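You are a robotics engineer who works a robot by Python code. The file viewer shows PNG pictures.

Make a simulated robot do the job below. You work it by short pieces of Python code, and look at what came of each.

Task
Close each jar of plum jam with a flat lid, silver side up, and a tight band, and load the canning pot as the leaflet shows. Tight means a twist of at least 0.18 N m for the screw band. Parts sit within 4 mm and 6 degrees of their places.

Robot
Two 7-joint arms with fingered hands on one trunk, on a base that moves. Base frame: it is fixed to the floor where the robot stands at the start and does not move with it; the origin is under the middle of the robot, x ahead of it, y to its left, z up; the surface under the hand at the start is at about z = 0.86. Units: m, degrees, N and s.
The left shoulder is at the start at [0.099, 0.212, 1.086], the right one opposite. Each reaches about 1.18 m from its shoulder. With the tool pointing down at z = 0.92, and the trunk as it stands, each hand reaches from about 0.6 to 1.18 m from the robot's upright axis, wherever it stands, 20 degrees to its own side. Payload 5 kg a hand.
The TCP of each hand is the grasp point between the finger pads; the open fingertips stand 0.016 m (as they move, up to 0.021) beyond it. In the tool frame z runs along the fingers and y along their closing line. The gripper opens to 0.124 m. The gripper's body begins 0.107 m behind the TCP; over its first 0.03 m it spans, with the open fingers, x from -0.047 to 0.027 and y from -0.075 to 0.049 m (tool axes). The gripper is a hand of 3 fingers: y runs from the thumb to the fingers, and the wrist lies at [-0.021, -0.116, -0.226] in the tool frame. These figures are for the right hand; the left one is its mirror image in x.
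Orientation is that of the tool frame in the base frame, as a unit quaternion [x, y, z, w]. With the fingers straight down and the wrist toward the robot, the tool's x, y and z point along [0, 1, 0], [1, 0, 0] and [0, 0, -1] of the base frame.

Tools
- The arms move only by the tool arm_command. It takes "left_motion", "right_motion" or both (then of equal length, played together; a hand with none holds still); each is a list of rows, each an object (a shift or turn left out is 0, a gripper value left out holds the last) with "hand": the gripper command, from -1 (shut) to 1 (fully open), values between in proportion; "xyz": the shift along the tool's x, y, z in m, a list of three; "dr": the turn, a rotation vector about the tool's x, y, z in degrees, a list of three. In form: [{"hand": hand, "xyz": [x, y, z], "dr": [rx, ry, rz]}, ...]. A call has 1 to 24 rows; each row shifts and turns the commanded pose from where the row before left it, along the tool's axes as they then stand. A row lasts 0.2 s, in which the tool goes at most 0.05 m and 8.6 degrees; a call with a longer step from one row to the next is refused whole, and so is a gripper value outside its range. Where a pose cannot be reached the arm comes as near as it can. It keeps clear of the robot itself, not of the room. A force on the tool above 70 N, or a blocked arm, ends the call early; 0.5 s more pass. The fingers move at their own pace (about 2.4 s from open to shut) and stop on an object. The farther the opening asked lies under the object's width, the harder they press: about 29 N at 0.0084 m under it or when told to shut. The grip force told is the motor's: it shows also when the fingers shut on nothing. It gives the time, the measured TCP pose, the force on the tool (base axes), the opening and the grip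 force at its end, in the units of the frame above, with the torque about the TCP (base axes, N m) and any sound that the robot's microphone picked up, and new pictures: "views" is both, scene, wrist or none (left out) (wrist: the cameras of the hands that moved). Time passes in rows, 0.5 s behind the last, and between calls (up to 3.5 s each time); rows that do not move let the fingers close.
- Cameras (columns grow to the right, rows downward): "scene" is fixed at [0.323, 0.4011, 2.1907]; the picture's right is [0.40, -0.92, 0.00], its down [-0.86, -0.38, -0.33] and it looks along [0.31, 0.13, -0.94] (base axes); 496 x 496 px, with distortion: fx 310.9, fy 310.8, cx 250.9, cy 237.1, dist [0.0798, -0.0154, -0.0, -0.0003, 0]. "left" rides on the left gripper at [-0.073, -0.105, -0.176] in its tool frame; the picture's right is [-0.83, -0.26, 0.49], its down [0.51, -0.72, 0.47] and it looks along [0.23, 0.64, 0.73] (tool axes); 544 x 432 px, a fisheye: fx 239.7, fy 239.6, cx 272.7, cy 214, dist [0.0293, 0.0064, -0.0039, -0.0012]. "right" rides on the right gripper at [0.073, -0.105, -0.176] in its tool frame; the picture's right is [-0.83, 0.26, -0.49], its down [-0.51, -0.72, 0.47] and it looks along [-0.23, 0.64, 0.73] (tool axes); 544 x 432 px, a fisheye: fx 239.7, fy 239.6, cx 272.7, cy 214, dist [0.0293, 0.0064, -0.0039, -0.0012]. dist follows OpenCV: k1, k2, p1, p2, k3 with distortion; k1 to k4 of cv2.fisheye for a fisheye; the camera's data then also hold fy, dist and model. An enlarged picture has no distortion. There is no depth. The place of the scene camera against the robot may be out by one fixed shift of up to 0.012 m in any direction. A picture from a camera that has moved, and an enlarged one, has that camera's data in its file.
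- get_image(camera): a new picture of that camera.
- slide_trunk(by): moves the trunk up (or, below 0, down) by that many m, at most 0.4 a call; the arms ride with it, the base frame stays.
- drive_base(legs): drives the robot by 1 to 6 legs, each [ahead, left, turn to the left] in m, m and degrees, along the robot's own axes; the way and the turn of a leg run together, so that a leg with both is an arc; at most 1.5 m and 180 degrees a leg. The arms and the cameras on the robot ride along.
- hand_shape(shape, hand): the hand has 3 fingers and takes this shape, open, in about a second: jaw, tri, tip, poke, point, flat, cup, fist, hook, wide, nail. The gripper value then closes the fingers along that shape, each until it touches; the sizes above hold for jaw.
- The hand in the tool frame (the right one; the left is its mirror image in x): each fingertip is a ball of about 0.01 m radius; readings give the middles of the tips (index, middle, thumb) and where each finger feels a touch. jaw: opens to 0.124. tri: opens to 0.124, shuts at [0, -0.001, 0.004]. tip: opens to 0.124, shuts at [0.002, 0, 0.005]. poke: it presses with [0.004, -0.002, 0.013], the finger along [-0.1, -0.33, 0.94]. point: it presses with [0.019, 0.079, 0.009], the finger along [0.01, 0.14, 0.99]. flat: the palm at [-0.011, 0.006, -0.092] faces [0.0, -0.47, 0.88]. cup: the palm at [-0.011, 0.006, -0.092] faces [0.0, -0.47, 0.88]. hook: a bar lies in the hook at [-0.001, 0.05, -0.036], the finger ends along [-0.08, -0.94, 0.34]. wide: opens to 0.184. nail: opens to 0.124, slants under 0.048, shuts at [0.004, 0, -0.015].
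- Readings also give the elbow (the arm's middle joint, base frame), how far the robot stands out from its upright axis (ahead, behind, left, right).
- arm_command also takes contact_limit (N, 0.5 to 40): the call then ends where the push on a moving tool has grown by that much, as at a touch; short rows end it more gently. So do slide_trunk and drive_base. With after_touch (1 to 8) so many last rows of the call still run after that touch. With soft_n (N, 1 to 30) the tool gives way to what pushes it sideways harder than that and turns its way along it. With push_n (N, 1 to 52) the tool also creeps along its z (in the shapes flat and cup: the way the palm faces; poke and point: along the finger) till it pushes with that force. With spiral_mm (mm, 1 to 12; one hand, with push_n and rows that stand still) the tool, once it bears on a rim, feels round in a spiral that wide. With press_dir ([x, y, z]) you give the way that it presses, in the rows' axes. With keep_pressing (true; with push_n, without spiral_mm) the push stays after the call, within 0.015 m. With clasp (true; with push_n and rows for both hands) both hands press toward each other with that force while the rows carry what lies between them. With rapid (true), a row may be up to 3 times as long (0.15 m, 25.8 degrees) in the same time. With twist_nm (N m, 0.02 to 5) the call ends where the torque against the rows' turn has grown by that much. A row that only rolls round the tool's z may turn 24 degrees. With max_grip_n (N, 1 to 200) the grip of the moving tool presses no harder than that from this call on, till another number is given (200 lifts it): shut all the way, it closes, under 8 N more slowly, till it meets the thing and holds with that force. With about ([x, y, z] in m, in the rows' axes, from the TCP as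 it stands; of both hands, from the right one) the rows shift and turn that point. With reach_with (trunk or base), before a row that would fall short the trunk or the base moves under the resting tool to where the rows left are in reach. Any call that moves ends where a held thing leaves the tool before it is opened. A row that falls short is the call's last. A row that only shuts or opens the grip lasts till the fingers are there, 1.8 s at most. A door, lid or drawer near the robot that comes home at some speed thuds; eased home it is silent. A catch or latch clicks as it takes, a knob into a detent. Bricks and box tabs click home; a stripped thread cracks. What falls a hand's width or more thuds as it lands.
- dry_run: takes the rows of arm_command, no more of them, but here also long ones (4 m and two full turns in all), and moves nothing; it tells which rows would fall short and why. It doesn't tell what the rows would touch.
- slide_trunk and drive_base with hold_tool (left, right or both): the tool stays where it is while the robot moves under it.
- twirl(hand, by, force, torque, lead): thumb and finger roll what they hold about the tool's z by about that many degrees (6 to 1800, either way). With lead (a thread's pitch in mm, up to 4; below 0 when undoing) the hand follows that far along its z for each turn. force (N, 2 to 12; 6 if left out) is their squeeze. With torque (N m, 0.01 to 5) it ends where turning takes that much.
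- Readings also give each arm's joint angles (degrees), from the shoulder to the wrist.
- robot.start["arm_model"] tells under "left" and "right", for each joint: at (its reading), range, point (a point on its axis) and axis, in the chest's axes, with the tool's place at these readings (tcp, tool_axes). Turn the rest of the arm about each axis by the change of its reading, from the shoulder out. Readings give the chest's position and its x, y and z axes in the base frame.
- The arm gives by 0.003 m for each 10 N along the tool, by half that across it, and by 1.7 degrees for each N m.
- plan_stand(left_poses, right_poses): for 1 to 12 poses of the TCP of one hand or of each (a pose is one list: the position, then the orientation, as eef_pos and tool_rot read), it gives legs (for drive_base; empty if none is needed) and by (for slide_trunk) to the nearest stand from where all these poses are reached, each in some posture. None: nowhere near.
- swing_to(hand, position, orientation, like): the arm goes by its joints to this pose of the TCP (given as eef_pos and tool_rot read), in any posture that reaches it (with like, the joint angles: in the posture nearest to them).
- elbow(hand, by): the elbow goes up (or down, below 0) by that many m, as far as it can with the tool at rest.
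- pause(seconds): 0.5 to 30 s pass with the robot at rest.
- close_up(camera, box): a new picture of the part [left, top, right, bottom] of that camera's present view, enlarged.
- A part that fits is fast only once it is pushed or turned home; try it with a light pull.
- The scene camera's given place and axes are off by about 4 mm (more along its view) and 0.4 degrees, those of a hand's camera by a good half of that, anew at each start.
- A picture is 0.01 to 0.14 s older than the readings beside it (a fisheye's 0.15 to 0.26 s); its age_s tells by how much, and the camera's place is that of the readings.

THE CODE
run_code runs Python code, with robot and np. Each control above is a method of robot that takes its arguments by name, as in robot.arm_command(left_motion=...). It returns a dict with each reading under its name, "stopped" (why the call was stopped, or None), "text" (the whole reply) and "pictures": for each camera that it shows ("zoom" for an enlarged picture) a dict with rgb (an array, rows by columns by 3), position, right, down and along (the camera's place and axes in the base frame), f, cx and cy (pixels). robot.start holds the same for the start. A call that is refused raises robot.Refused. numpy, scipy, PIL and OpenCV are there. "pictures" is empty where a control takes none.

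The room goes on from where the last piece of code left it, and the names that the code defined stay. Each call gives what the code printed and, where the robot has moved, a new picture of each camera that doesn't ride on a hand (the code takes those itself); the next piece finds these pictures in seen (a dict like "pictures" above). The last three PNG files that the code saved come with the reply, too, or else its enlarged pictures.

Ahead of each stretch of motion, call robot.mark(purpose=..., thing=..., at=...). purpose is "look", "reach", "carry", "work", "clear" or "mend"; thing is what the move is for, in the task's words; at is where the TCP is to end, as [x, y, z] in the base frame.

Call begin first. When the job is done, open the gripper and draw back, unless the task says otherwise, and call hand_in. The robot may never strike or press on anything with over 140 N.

Request:
begin()

```text
The code runs in /workdir/runs/start0.
clock: 0.0
left_eef_pos: [0.4907, 0.5132, 1.1172]
left_tool_rot: [0.708, 0.706, 0.0, -0.001]
left_wrist_force: [-0.6, 1.1, 0.2]
left_wrist_torque: [-0.01, 0.01, 0.0]
left_gripper_width: 0.1236
left_gripper_force: 0.1
left_shape: jaw
left_fingertips: [[-0.0088, 0.0707, 0.0038], [0.0168, 0.0709, 0.0053], [-0.0001, -0.0722, 0.0017]]
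left_joint angles: [31.8, 78.3, 52.7, 124.0, 88.7, -103.8, 25.3]
left_elbow: [0.1139, 0.6855, 1.0165]
right_eef_pos: [0.6765, 0.015, 1.2112]
right_tool_rot: [0.708, 0.707, 0.0, 0.001]
right_wrist_force: [-0.3, -0.4, 0.3]
right_wrist_torque: [-0.01, -0.02, 0.01]
right_gripper_width: 0.1238
right_gripper_force: 0.0
right_shape: jaw
right_fingertips: [[0.009, 0.0712, 0.0038], [-0.016, 0.0724, 0.0045], [-0.0005, -0.0719, 0.0024]]
right_joint angles: [137.9, 23.7, -58.0, 105.3, 71.4, -115.2, 70.9]
right_elbow: [0.5357, -0.3782, 1.1955]
trunk travel left (down, up): [-0.275, 0.288]
robot x, y, heading: [0.0004, 0.0018, 0.1]
stands out: [0.772, 0.297, 0.768, 0.464]
chest position: [0.0822, -0.0009, 1.0978]
chest axes: [[0.8074, 0.0, -0.59], [0.0, 1.0, 0.0], [0.59, 0.0, 0.8074]]
at 0 s; pictures: scene
```

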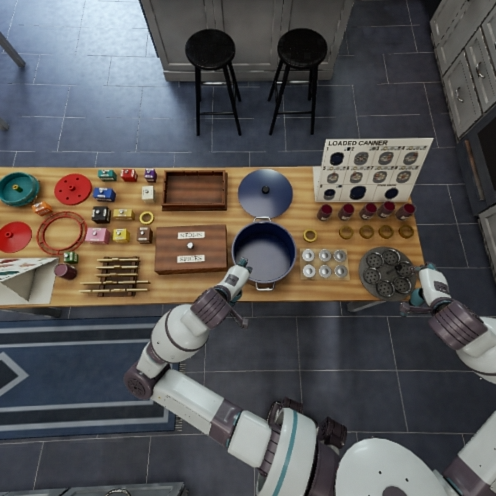

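```python
from PIL import Image
import cv2
print(robot.start.keys())
print(robot.start['pictures'].keys())
for k,v in robot.start['pictures']['scene'].items():
    if k!='rgb': print(k,v)
def save(p,name): Image.fromarray(p['rgb']).save(name)
r=robot.close_up(camera='scene',box=[305,125,440,215])
z=r['pictures']['zoom']; print(z['rgb'].shape, {k:v for k,v in z.items() if k!='rgb'}); save(z,'leaflet.png')
r=robot.close_up(camera='scene',box=[295,195,430,305])
z1=r['pictures']['zoom']; save(z1,'work.png')
r=robot.close_up(camera='scene',box=[205,160,335,300])
z2=r['pictures']['zoom']; save(z2,'pot.png')
```

```text
dict_keys(['stopped', 'text', 'clock', 'left_eef_pos', 'left_tool_rot', 'left_wrist_force', 'left_wrist_torque', 'left_gripper_width', 'left_gripper_force', 'left_shape', 'left_fingertips', 'left_joint angles', 'left_elbow', 'right_eef_pos', 'right_tool_rot', 'right_wrist_force', 'right_wrist_torque', 'right_gripper_width', 'right_gripper_force', 'right_shape', 'right_fingertips', 'right_joint angles', 'right_elbow', 'trunk travel left (down, up)', 'robot x, y, heading', 'stands out', 'chest position', 'chest axes', 'pictures', 'arm_model'])
dict_keys(['scene', 'right', 'left'])
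position [0.323  0.4011 2.1907]
right [ 0.3996 -0.9167  0.    ]
down [-0.8644 -0.3768 -0.333 ]
along [ 0.3052  0.1331 -0.9429]
f 310.9
cx 250.9
cy 237.1
fy 310.8
dist [ 0.0798 -0.0154 -0.     -0.0003  0.    ]
model radial
age_s 0.107
(496, 496, 3) {'position': array([0.323 , 0.4011, 2.1907]), 'right': array([ 0.3996, -0.9167,  0.    ]), 'down': array([-0.8644, -0.3768, -0.333 ]), 'along': array([ 0.3052,  0.1331, -0.9429]), 'f': 1178.8, 'cx': -203.0, 'cy': 498.9, 'age_s': 0.107}
at 0 s; pictures: leaflet.png, work.png, pot.png
```

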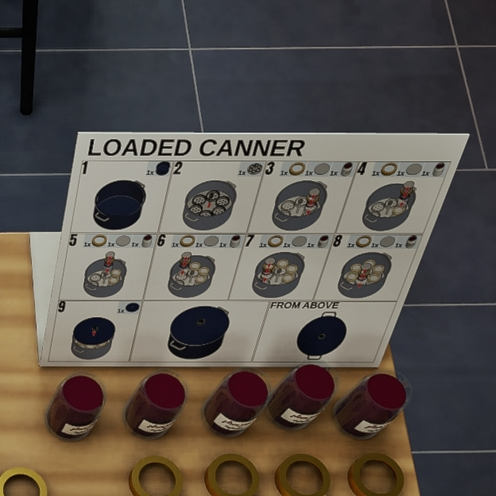

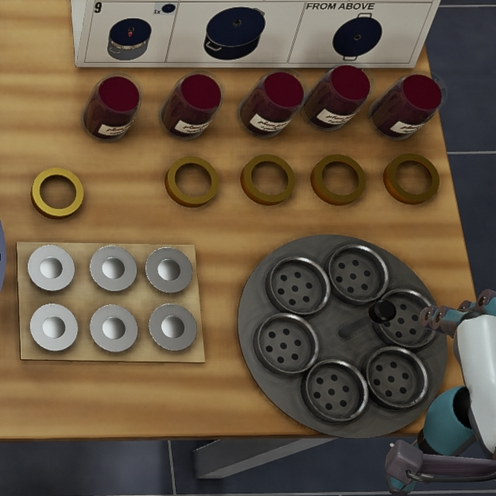

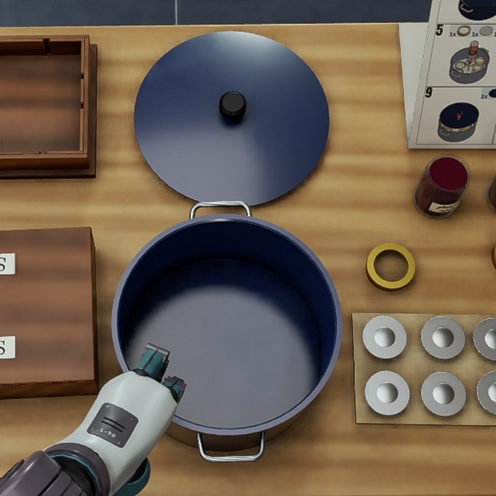

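```python
def zoom(box,name=None,cam='scene',scale=2):
    r=robot.close_up(camera=cam,box=box); z=r['pictures']['zoom']
    if name:
        im=Image.fromarray(z['rgb']); im=im.resize((im.width*scale,im.height*scale),Image.BICUBIC); im.save(name)
    return z
a=zoom([318,148,378,190],'l1.png')
b=zoom([372,145,432,190],'l2.png')
c=zoom([314,163,400,205],'l3.png')
```

```text
at 0 s; pictures: l1.png, l2.png, l3.png
```

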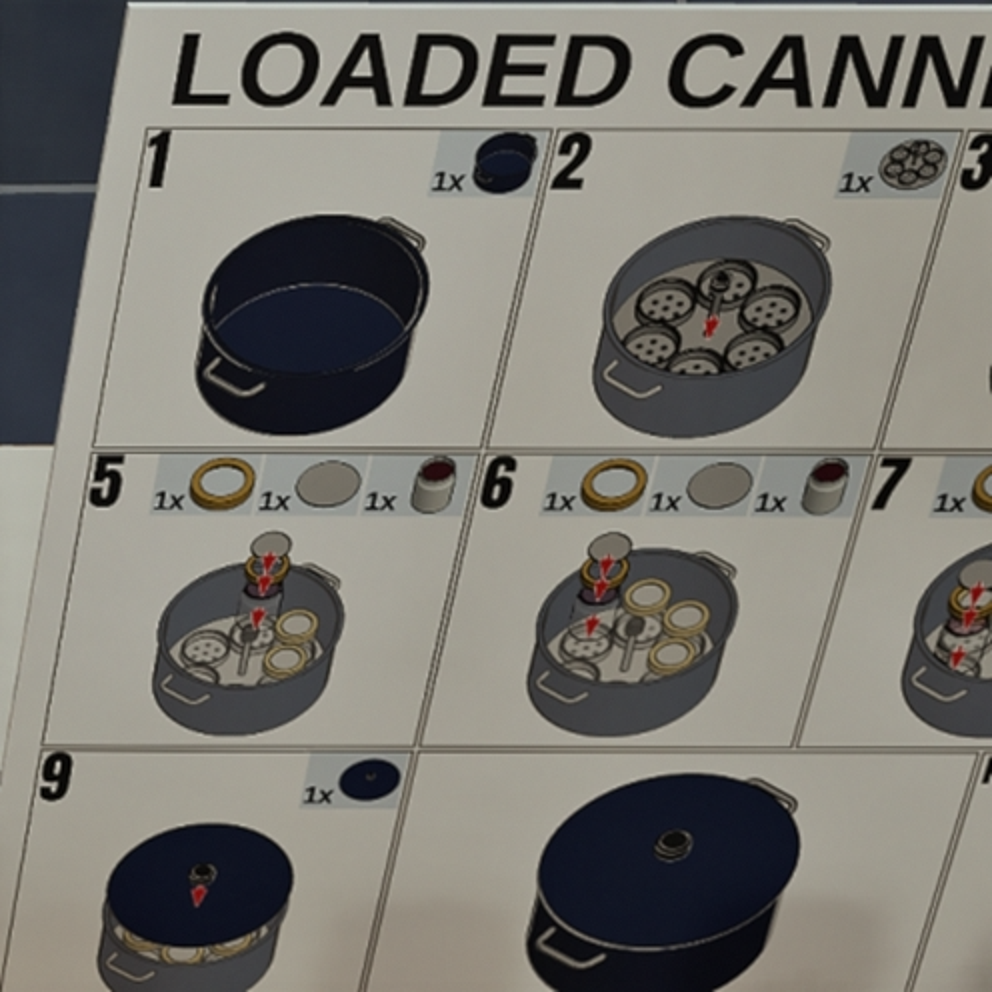

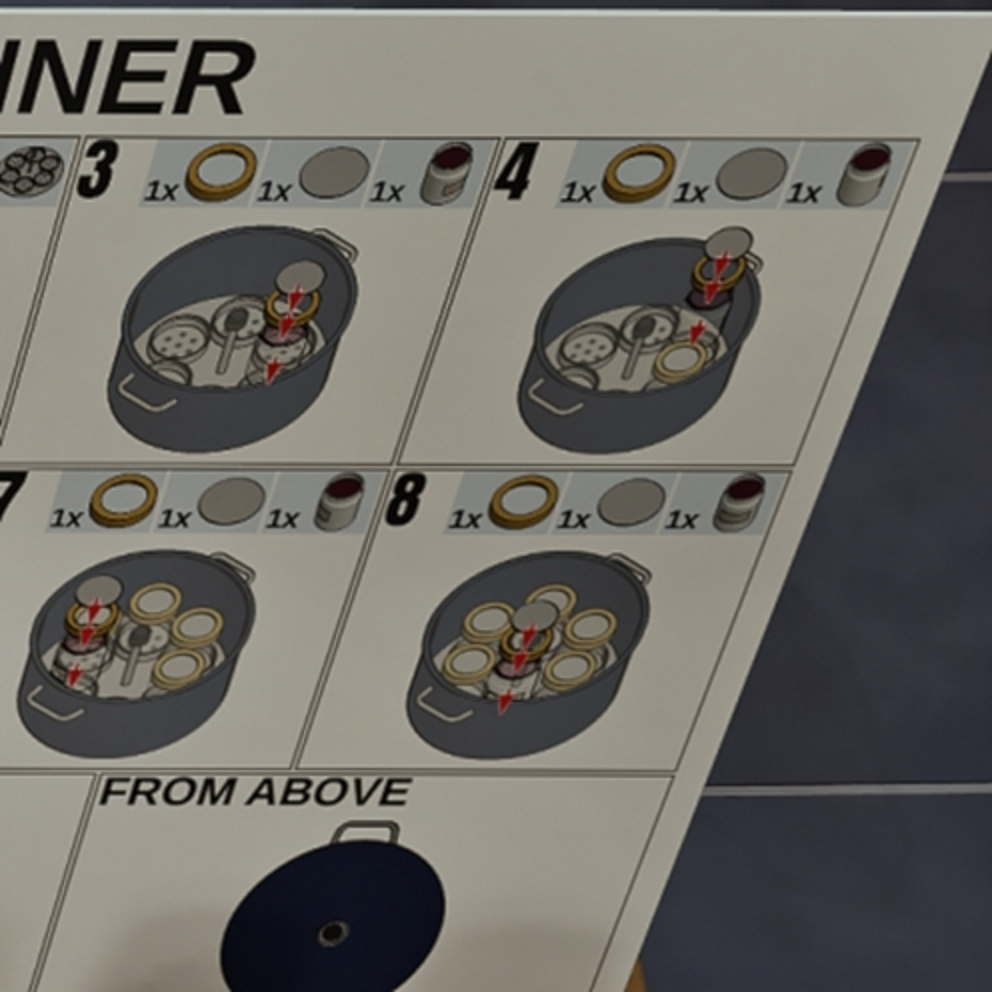

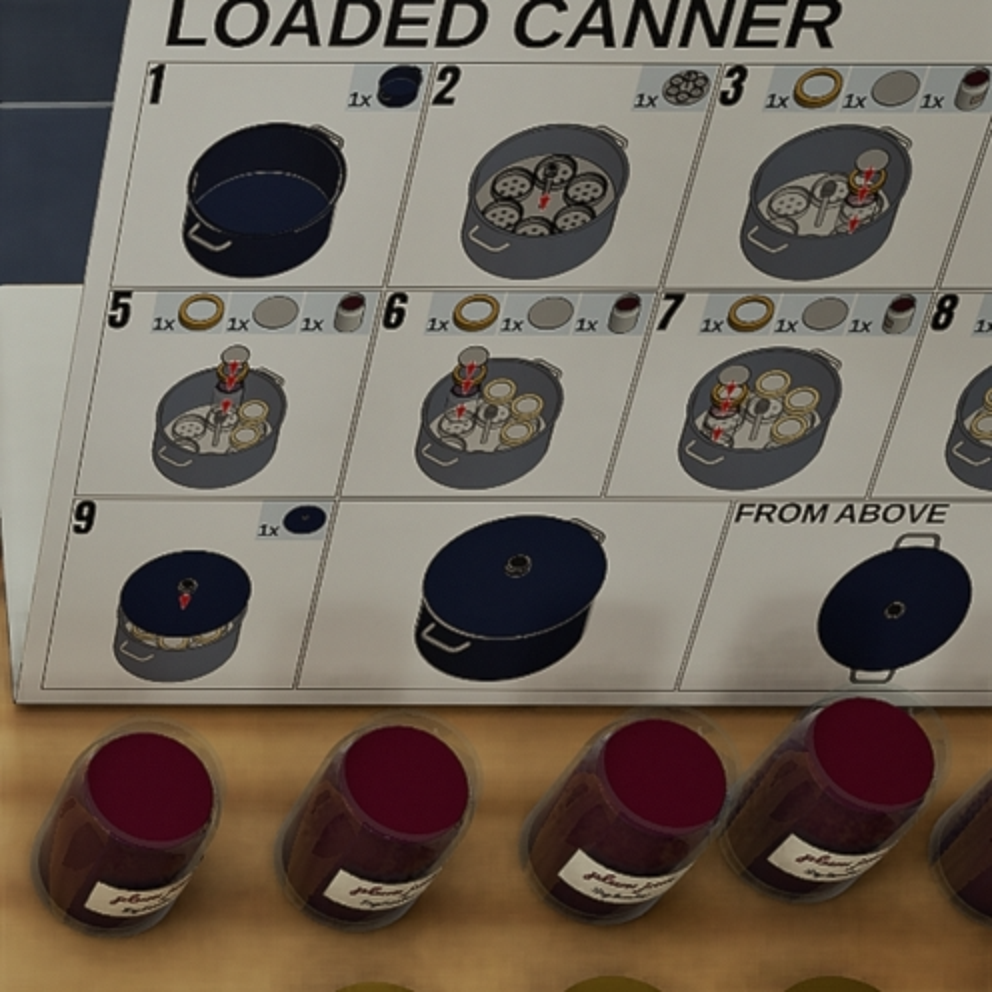

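```python
def img(cam,name=None,scale=2):
    r=robot.get_image(camera=cam); p=r['pictures'][cam]
    if name:
        im=Image.fromarray(p['rgb']); im=im.resize((im.width*scale,im.height*scale),Image.BICUBIC); im.save(name)
    return p
pr0=img('right','r.png'); pl0=img('left','l.png'); ps0=img('scene','s.png')
print({k:v for k,v in pr0.items() if k!='rgb'})
print(robot.start['arm_model'])
```

```text
{'position': array([0.5713, 0.0883, 1.388 ]), 'right': array([ 0.2616, -0.8302,  0.4923]), 'down': array([-0.7221, -0.5069, -0.4709]), 'along': array([ 0.6405, -0.2324, -0.732 ]), 'f': 239.7, 'cx': 272.7, 'cy': 214.0, 'fy': 239.6, 'dist': array([ 0.0293,  0.0064, -0.0039, -0.0012]), 'model': 'fisheye', 'age_s': 0.216}
{'left': {'at': [31.83, 78.35, 52.69, 124.0, 88.68, -103.77, 25.26], 'range': [[-66.0, 170.0], [-23.0, 147.0], [-147.0, 147.0], [2.0, 144.0], [-164.0, 164.0], [-115.0, 115.0], [-172.0, 172.0]], 'point': [[0.02, 0.1279, 0.0], [0.02, 0.2117, 0.0], [0.0353, 0.3523, -0.0246], [0.0747, 0.686, -0.0468], [0.0837, 0.6599, 0.0963], [0.0918, 0.5354, 0.3695], [0.1444, 0.5354, 0.3535]], 'axis': [[0.0, -1.0, 0.0], [0.8496, 0.0, 0.5275], [-0.1065, -0.9794, 0.1716], [0.9888, -0.1224, -0.0848], [-0.0267, 0.4145, -0.9097], [-0.1236, -0.9044, -0.4084], [-0.9571, 0.0, 0.2897]], 'slides': [False, False, False, False, False, False, False], 'tcp': [0.3183, 0.514, 0.2557], 'tool_axes': [[0.0, 1.0, 0.0], [0.8074, 0.0, 0.59], [0.59, 0.0, -0.8074]]}, 'right': {'at': [137.9, 23.74, -58.0, 105.32, 71.42, -115.17, 70.89], 'range': [[-66.0, 170.0], [-23.0, 147.0], [-147.0, 147.0], [2.0, 144.0], [-164.0, 164.0], [-115.0, 115.0], [-172.0, 172.0]], 'point': [[0.02, -0.128, 0.0], [0.02, -0.2117, 0.0], [0.1081, -0.2695, 0.0975], [0.3077, -0.3764, 0.3468], [0.2821, -0.2622, 0.4337], [0.1859, -0.0054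, 0.556], [0.2385, -0.0054, 0.5401]], 'axis': [[0.0, -1.0, 0.0], [0.742, 0.0, -0.6704], [0.6137, -0.4026, 0.6792], [-0.7723, -0.485, 0.4103], [-0.3205, 0.8551, 0.4076], [0.2739, -0.3282, 0.904], [0.957, -0.0004, -0.2901]], 'slides': [False, False, False, False, False, False, False], 'tcp': [0.4124, 0.0159, 0.4422], 'tool_axes': [[0.0006, 1.0, 0.0007], [0.8076, -0.0009, 0.5897], [0.5897, 0.0002, -0.8076]]}}
at 0 s; pictures: r.png, l.png, s.png
```

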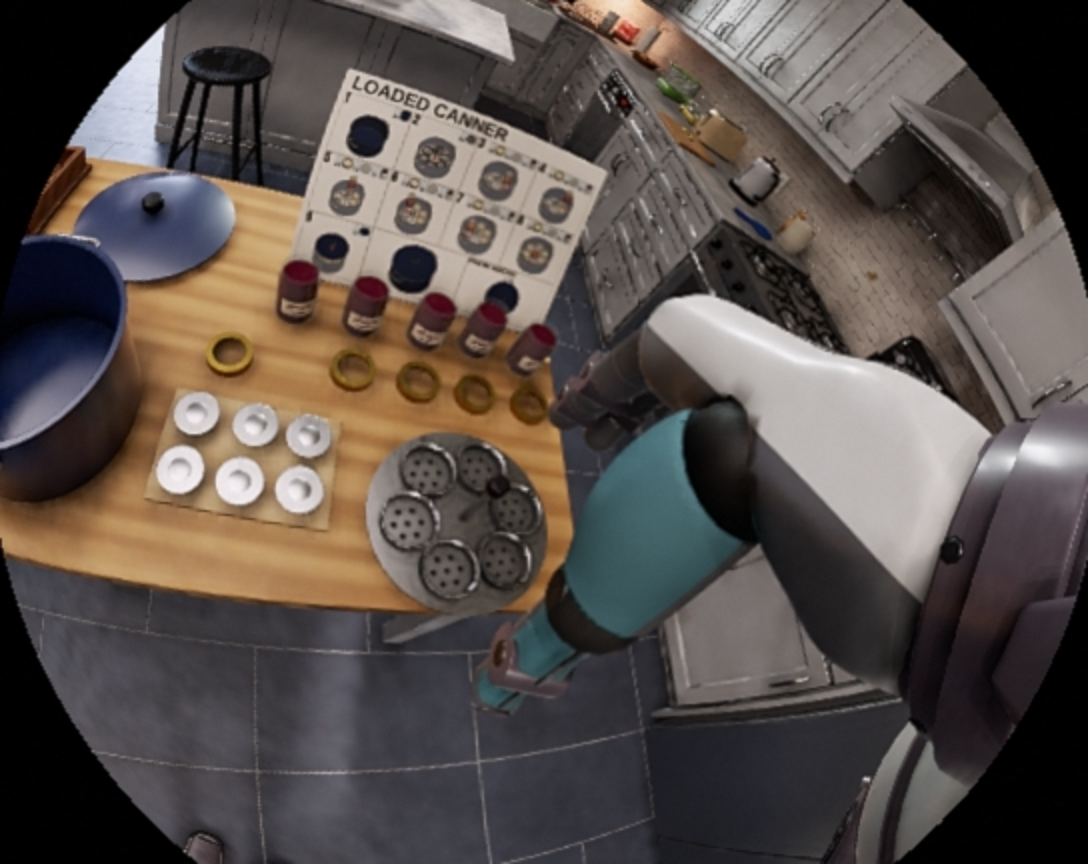

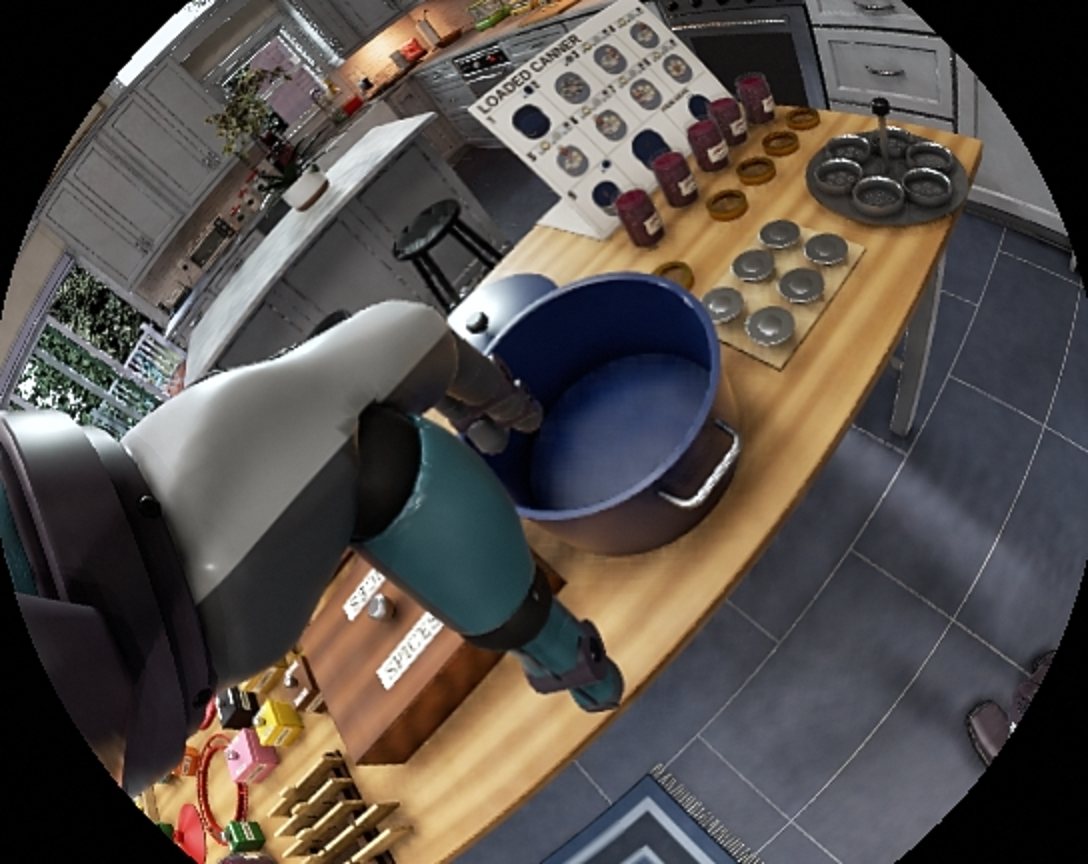

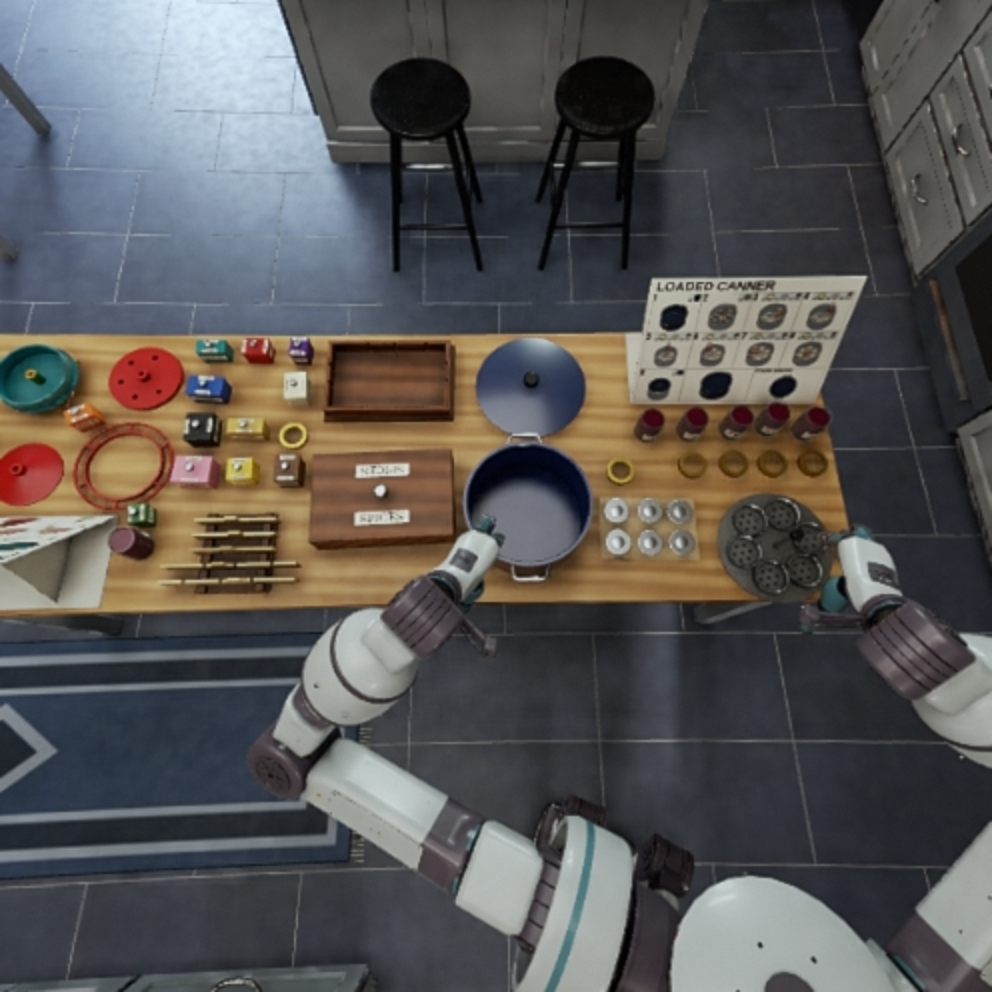

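```python
a=zoom([35,235,115,315],'l1.png')
b=zoom([105,180,185,260],'l2.png')
c=zoom([0,160,165,315],'l3.png')
```

```text
at 0 s; pictures: l1.png, l2.png, l3.png
```

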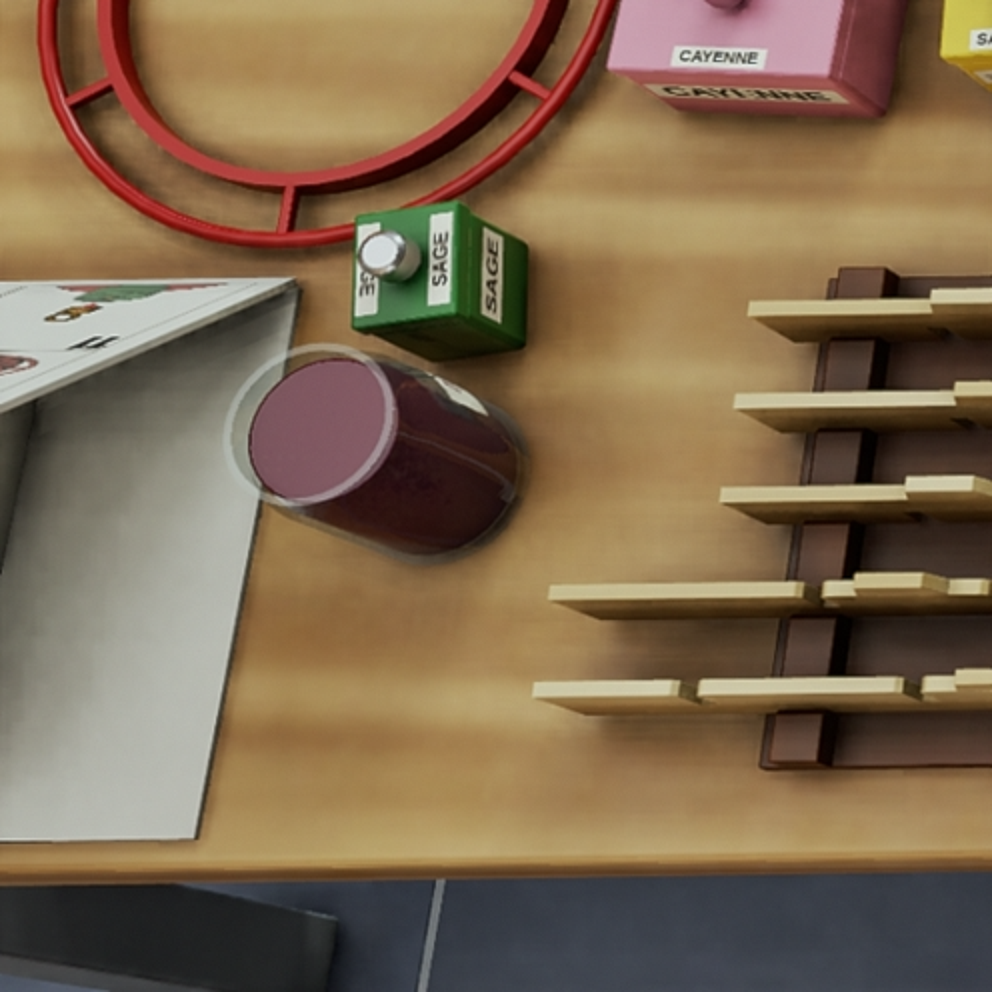

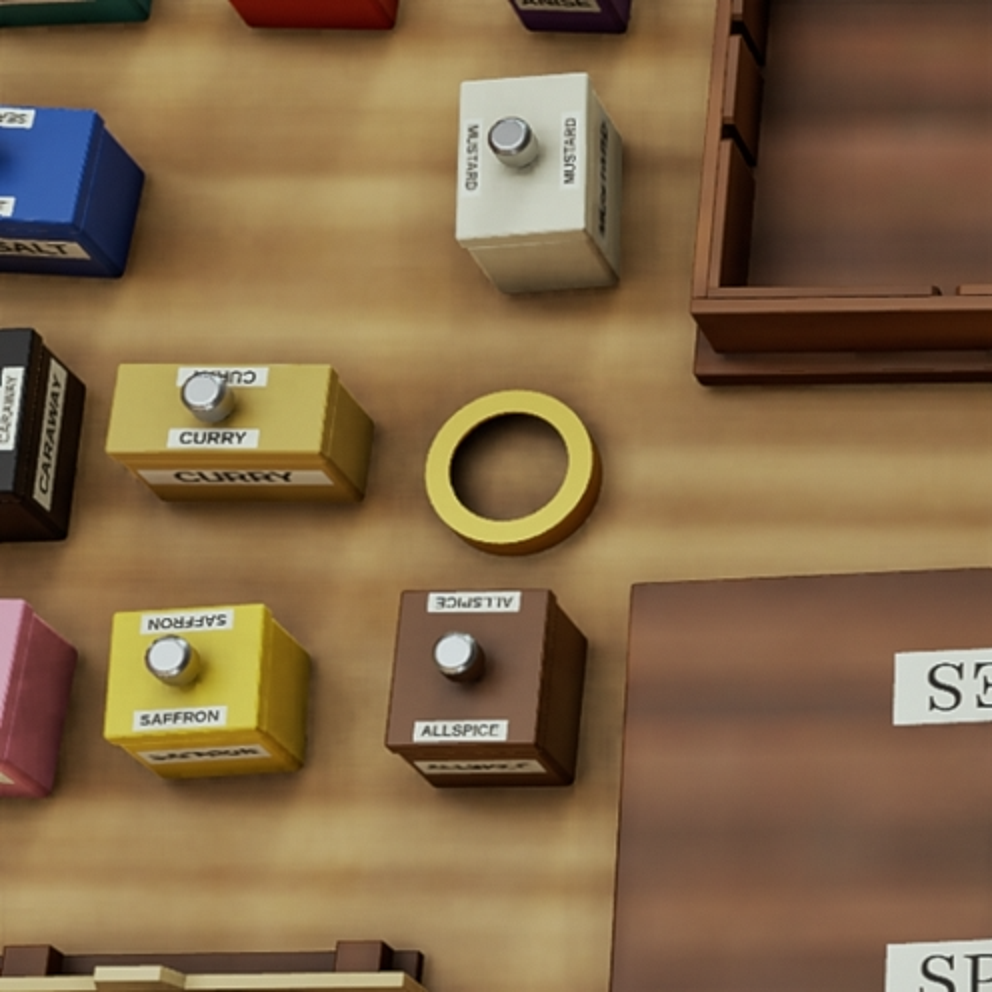

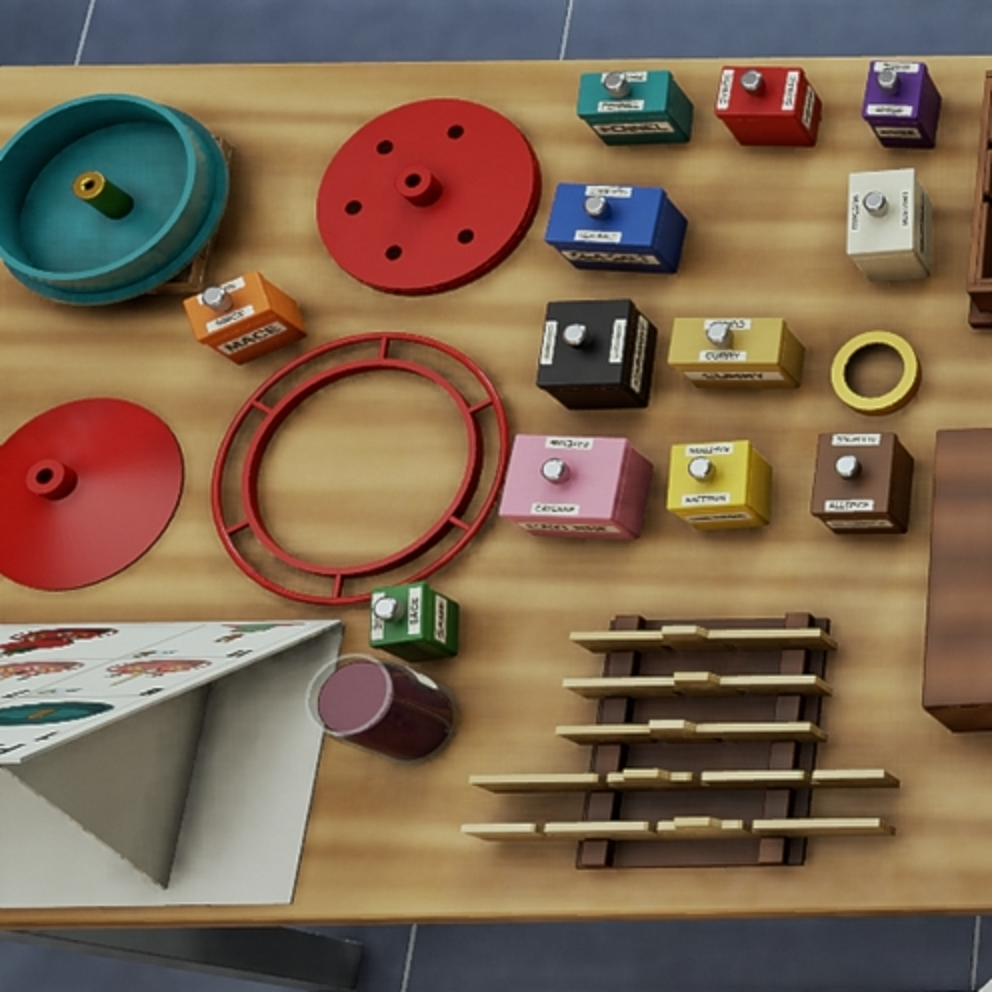

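```python
a=zoom([296,235,356,295],'l1.png')
b=zoom([352,238,422,308],'l2.png')
c=zoom([312,195,422,250],'l3.png')
```

```text
at 0 s; pictures: l1.png, l2.png, l3.png
```

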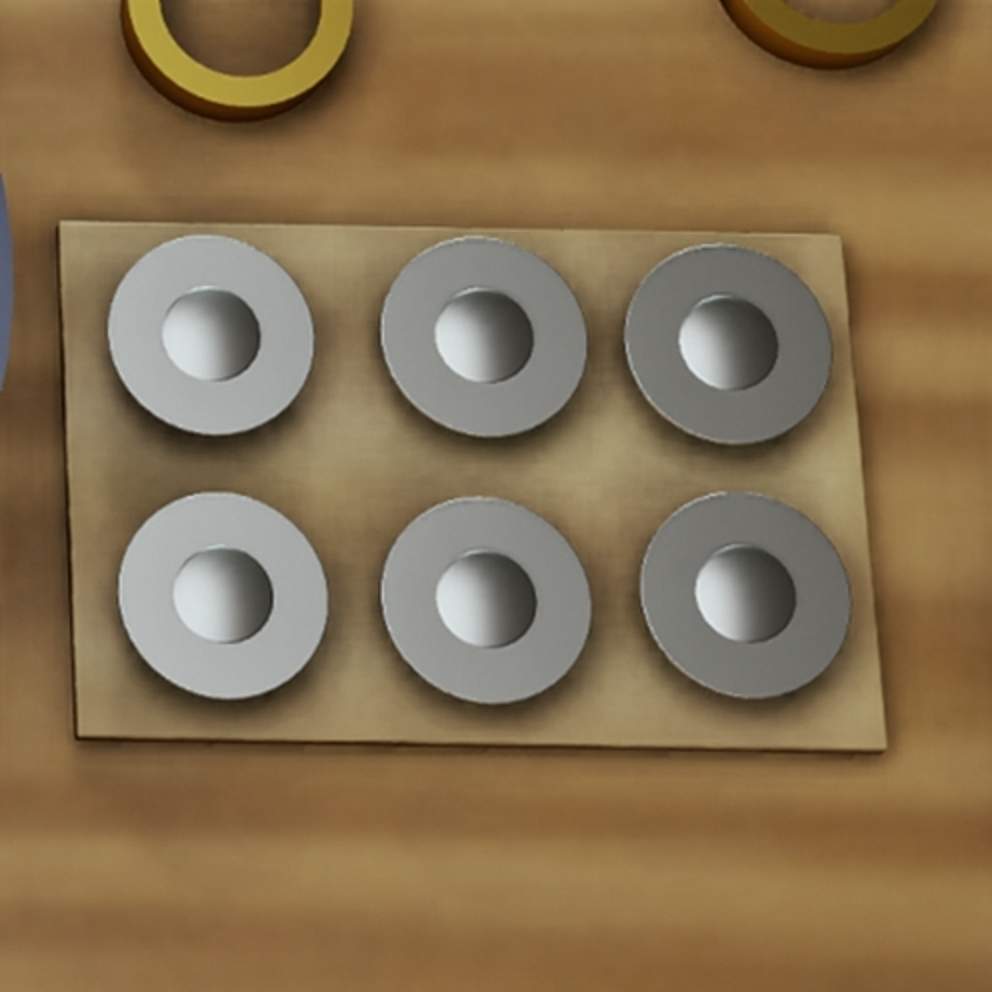

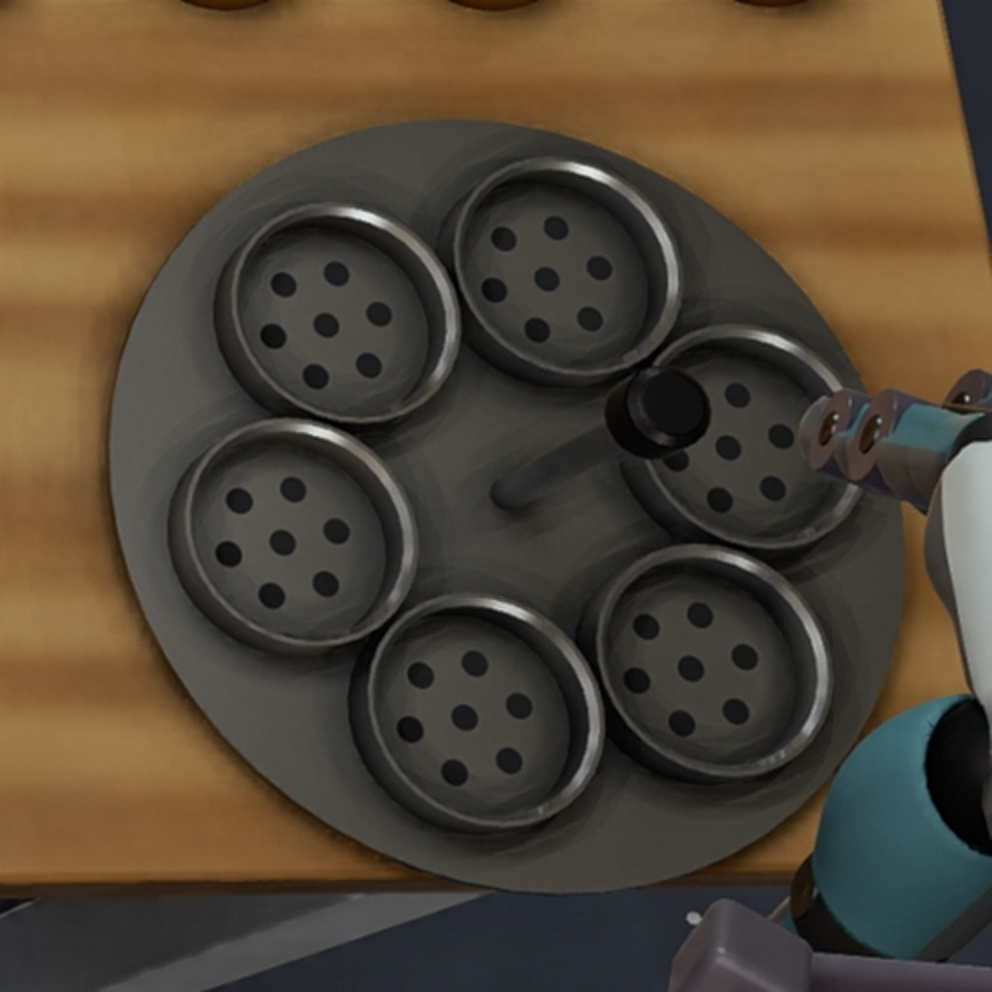

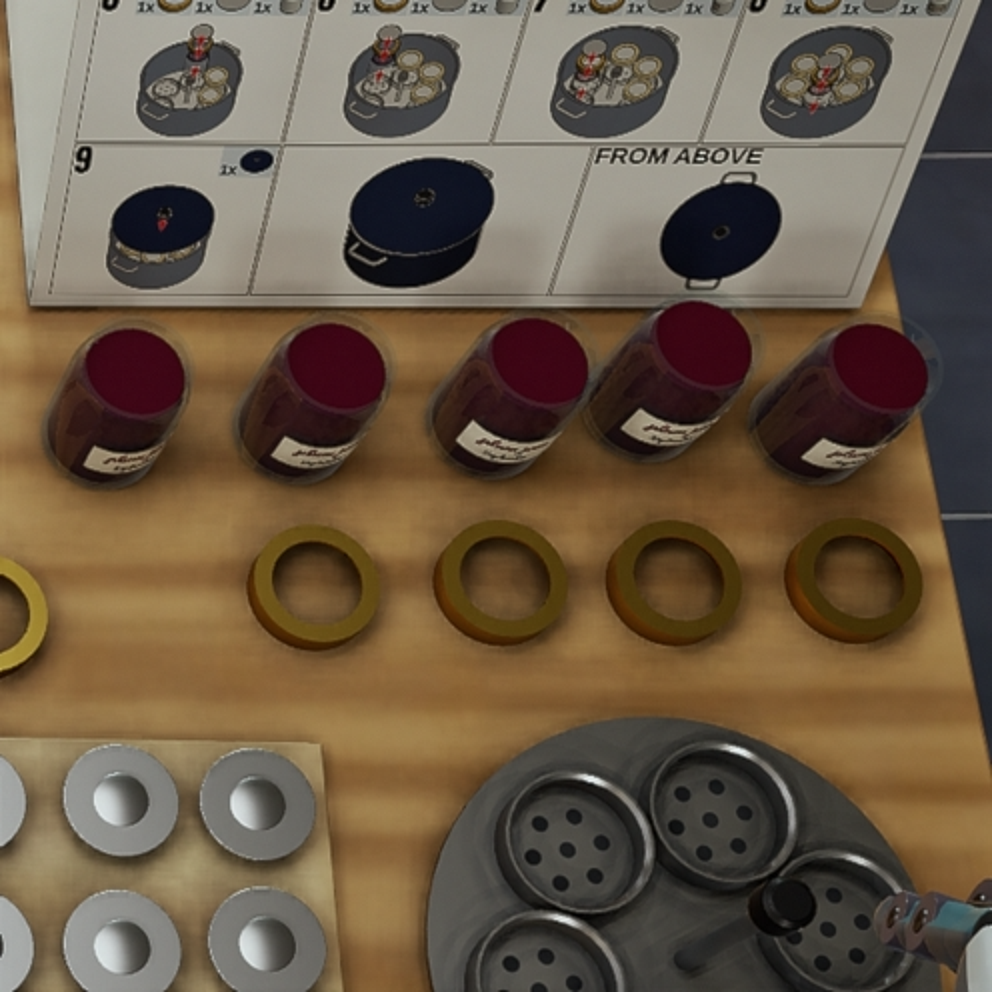

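```python
a=zoom([65,180,180,275],'l1.png',cam='right')
b=zoom([335,90,445,195],'l2.png',cam='left')
c=zoom([130,115,285,220],'l3.png',cam='right')
```

```text
at 0 s; pictures: l1.png, l2.png, l3.png
```

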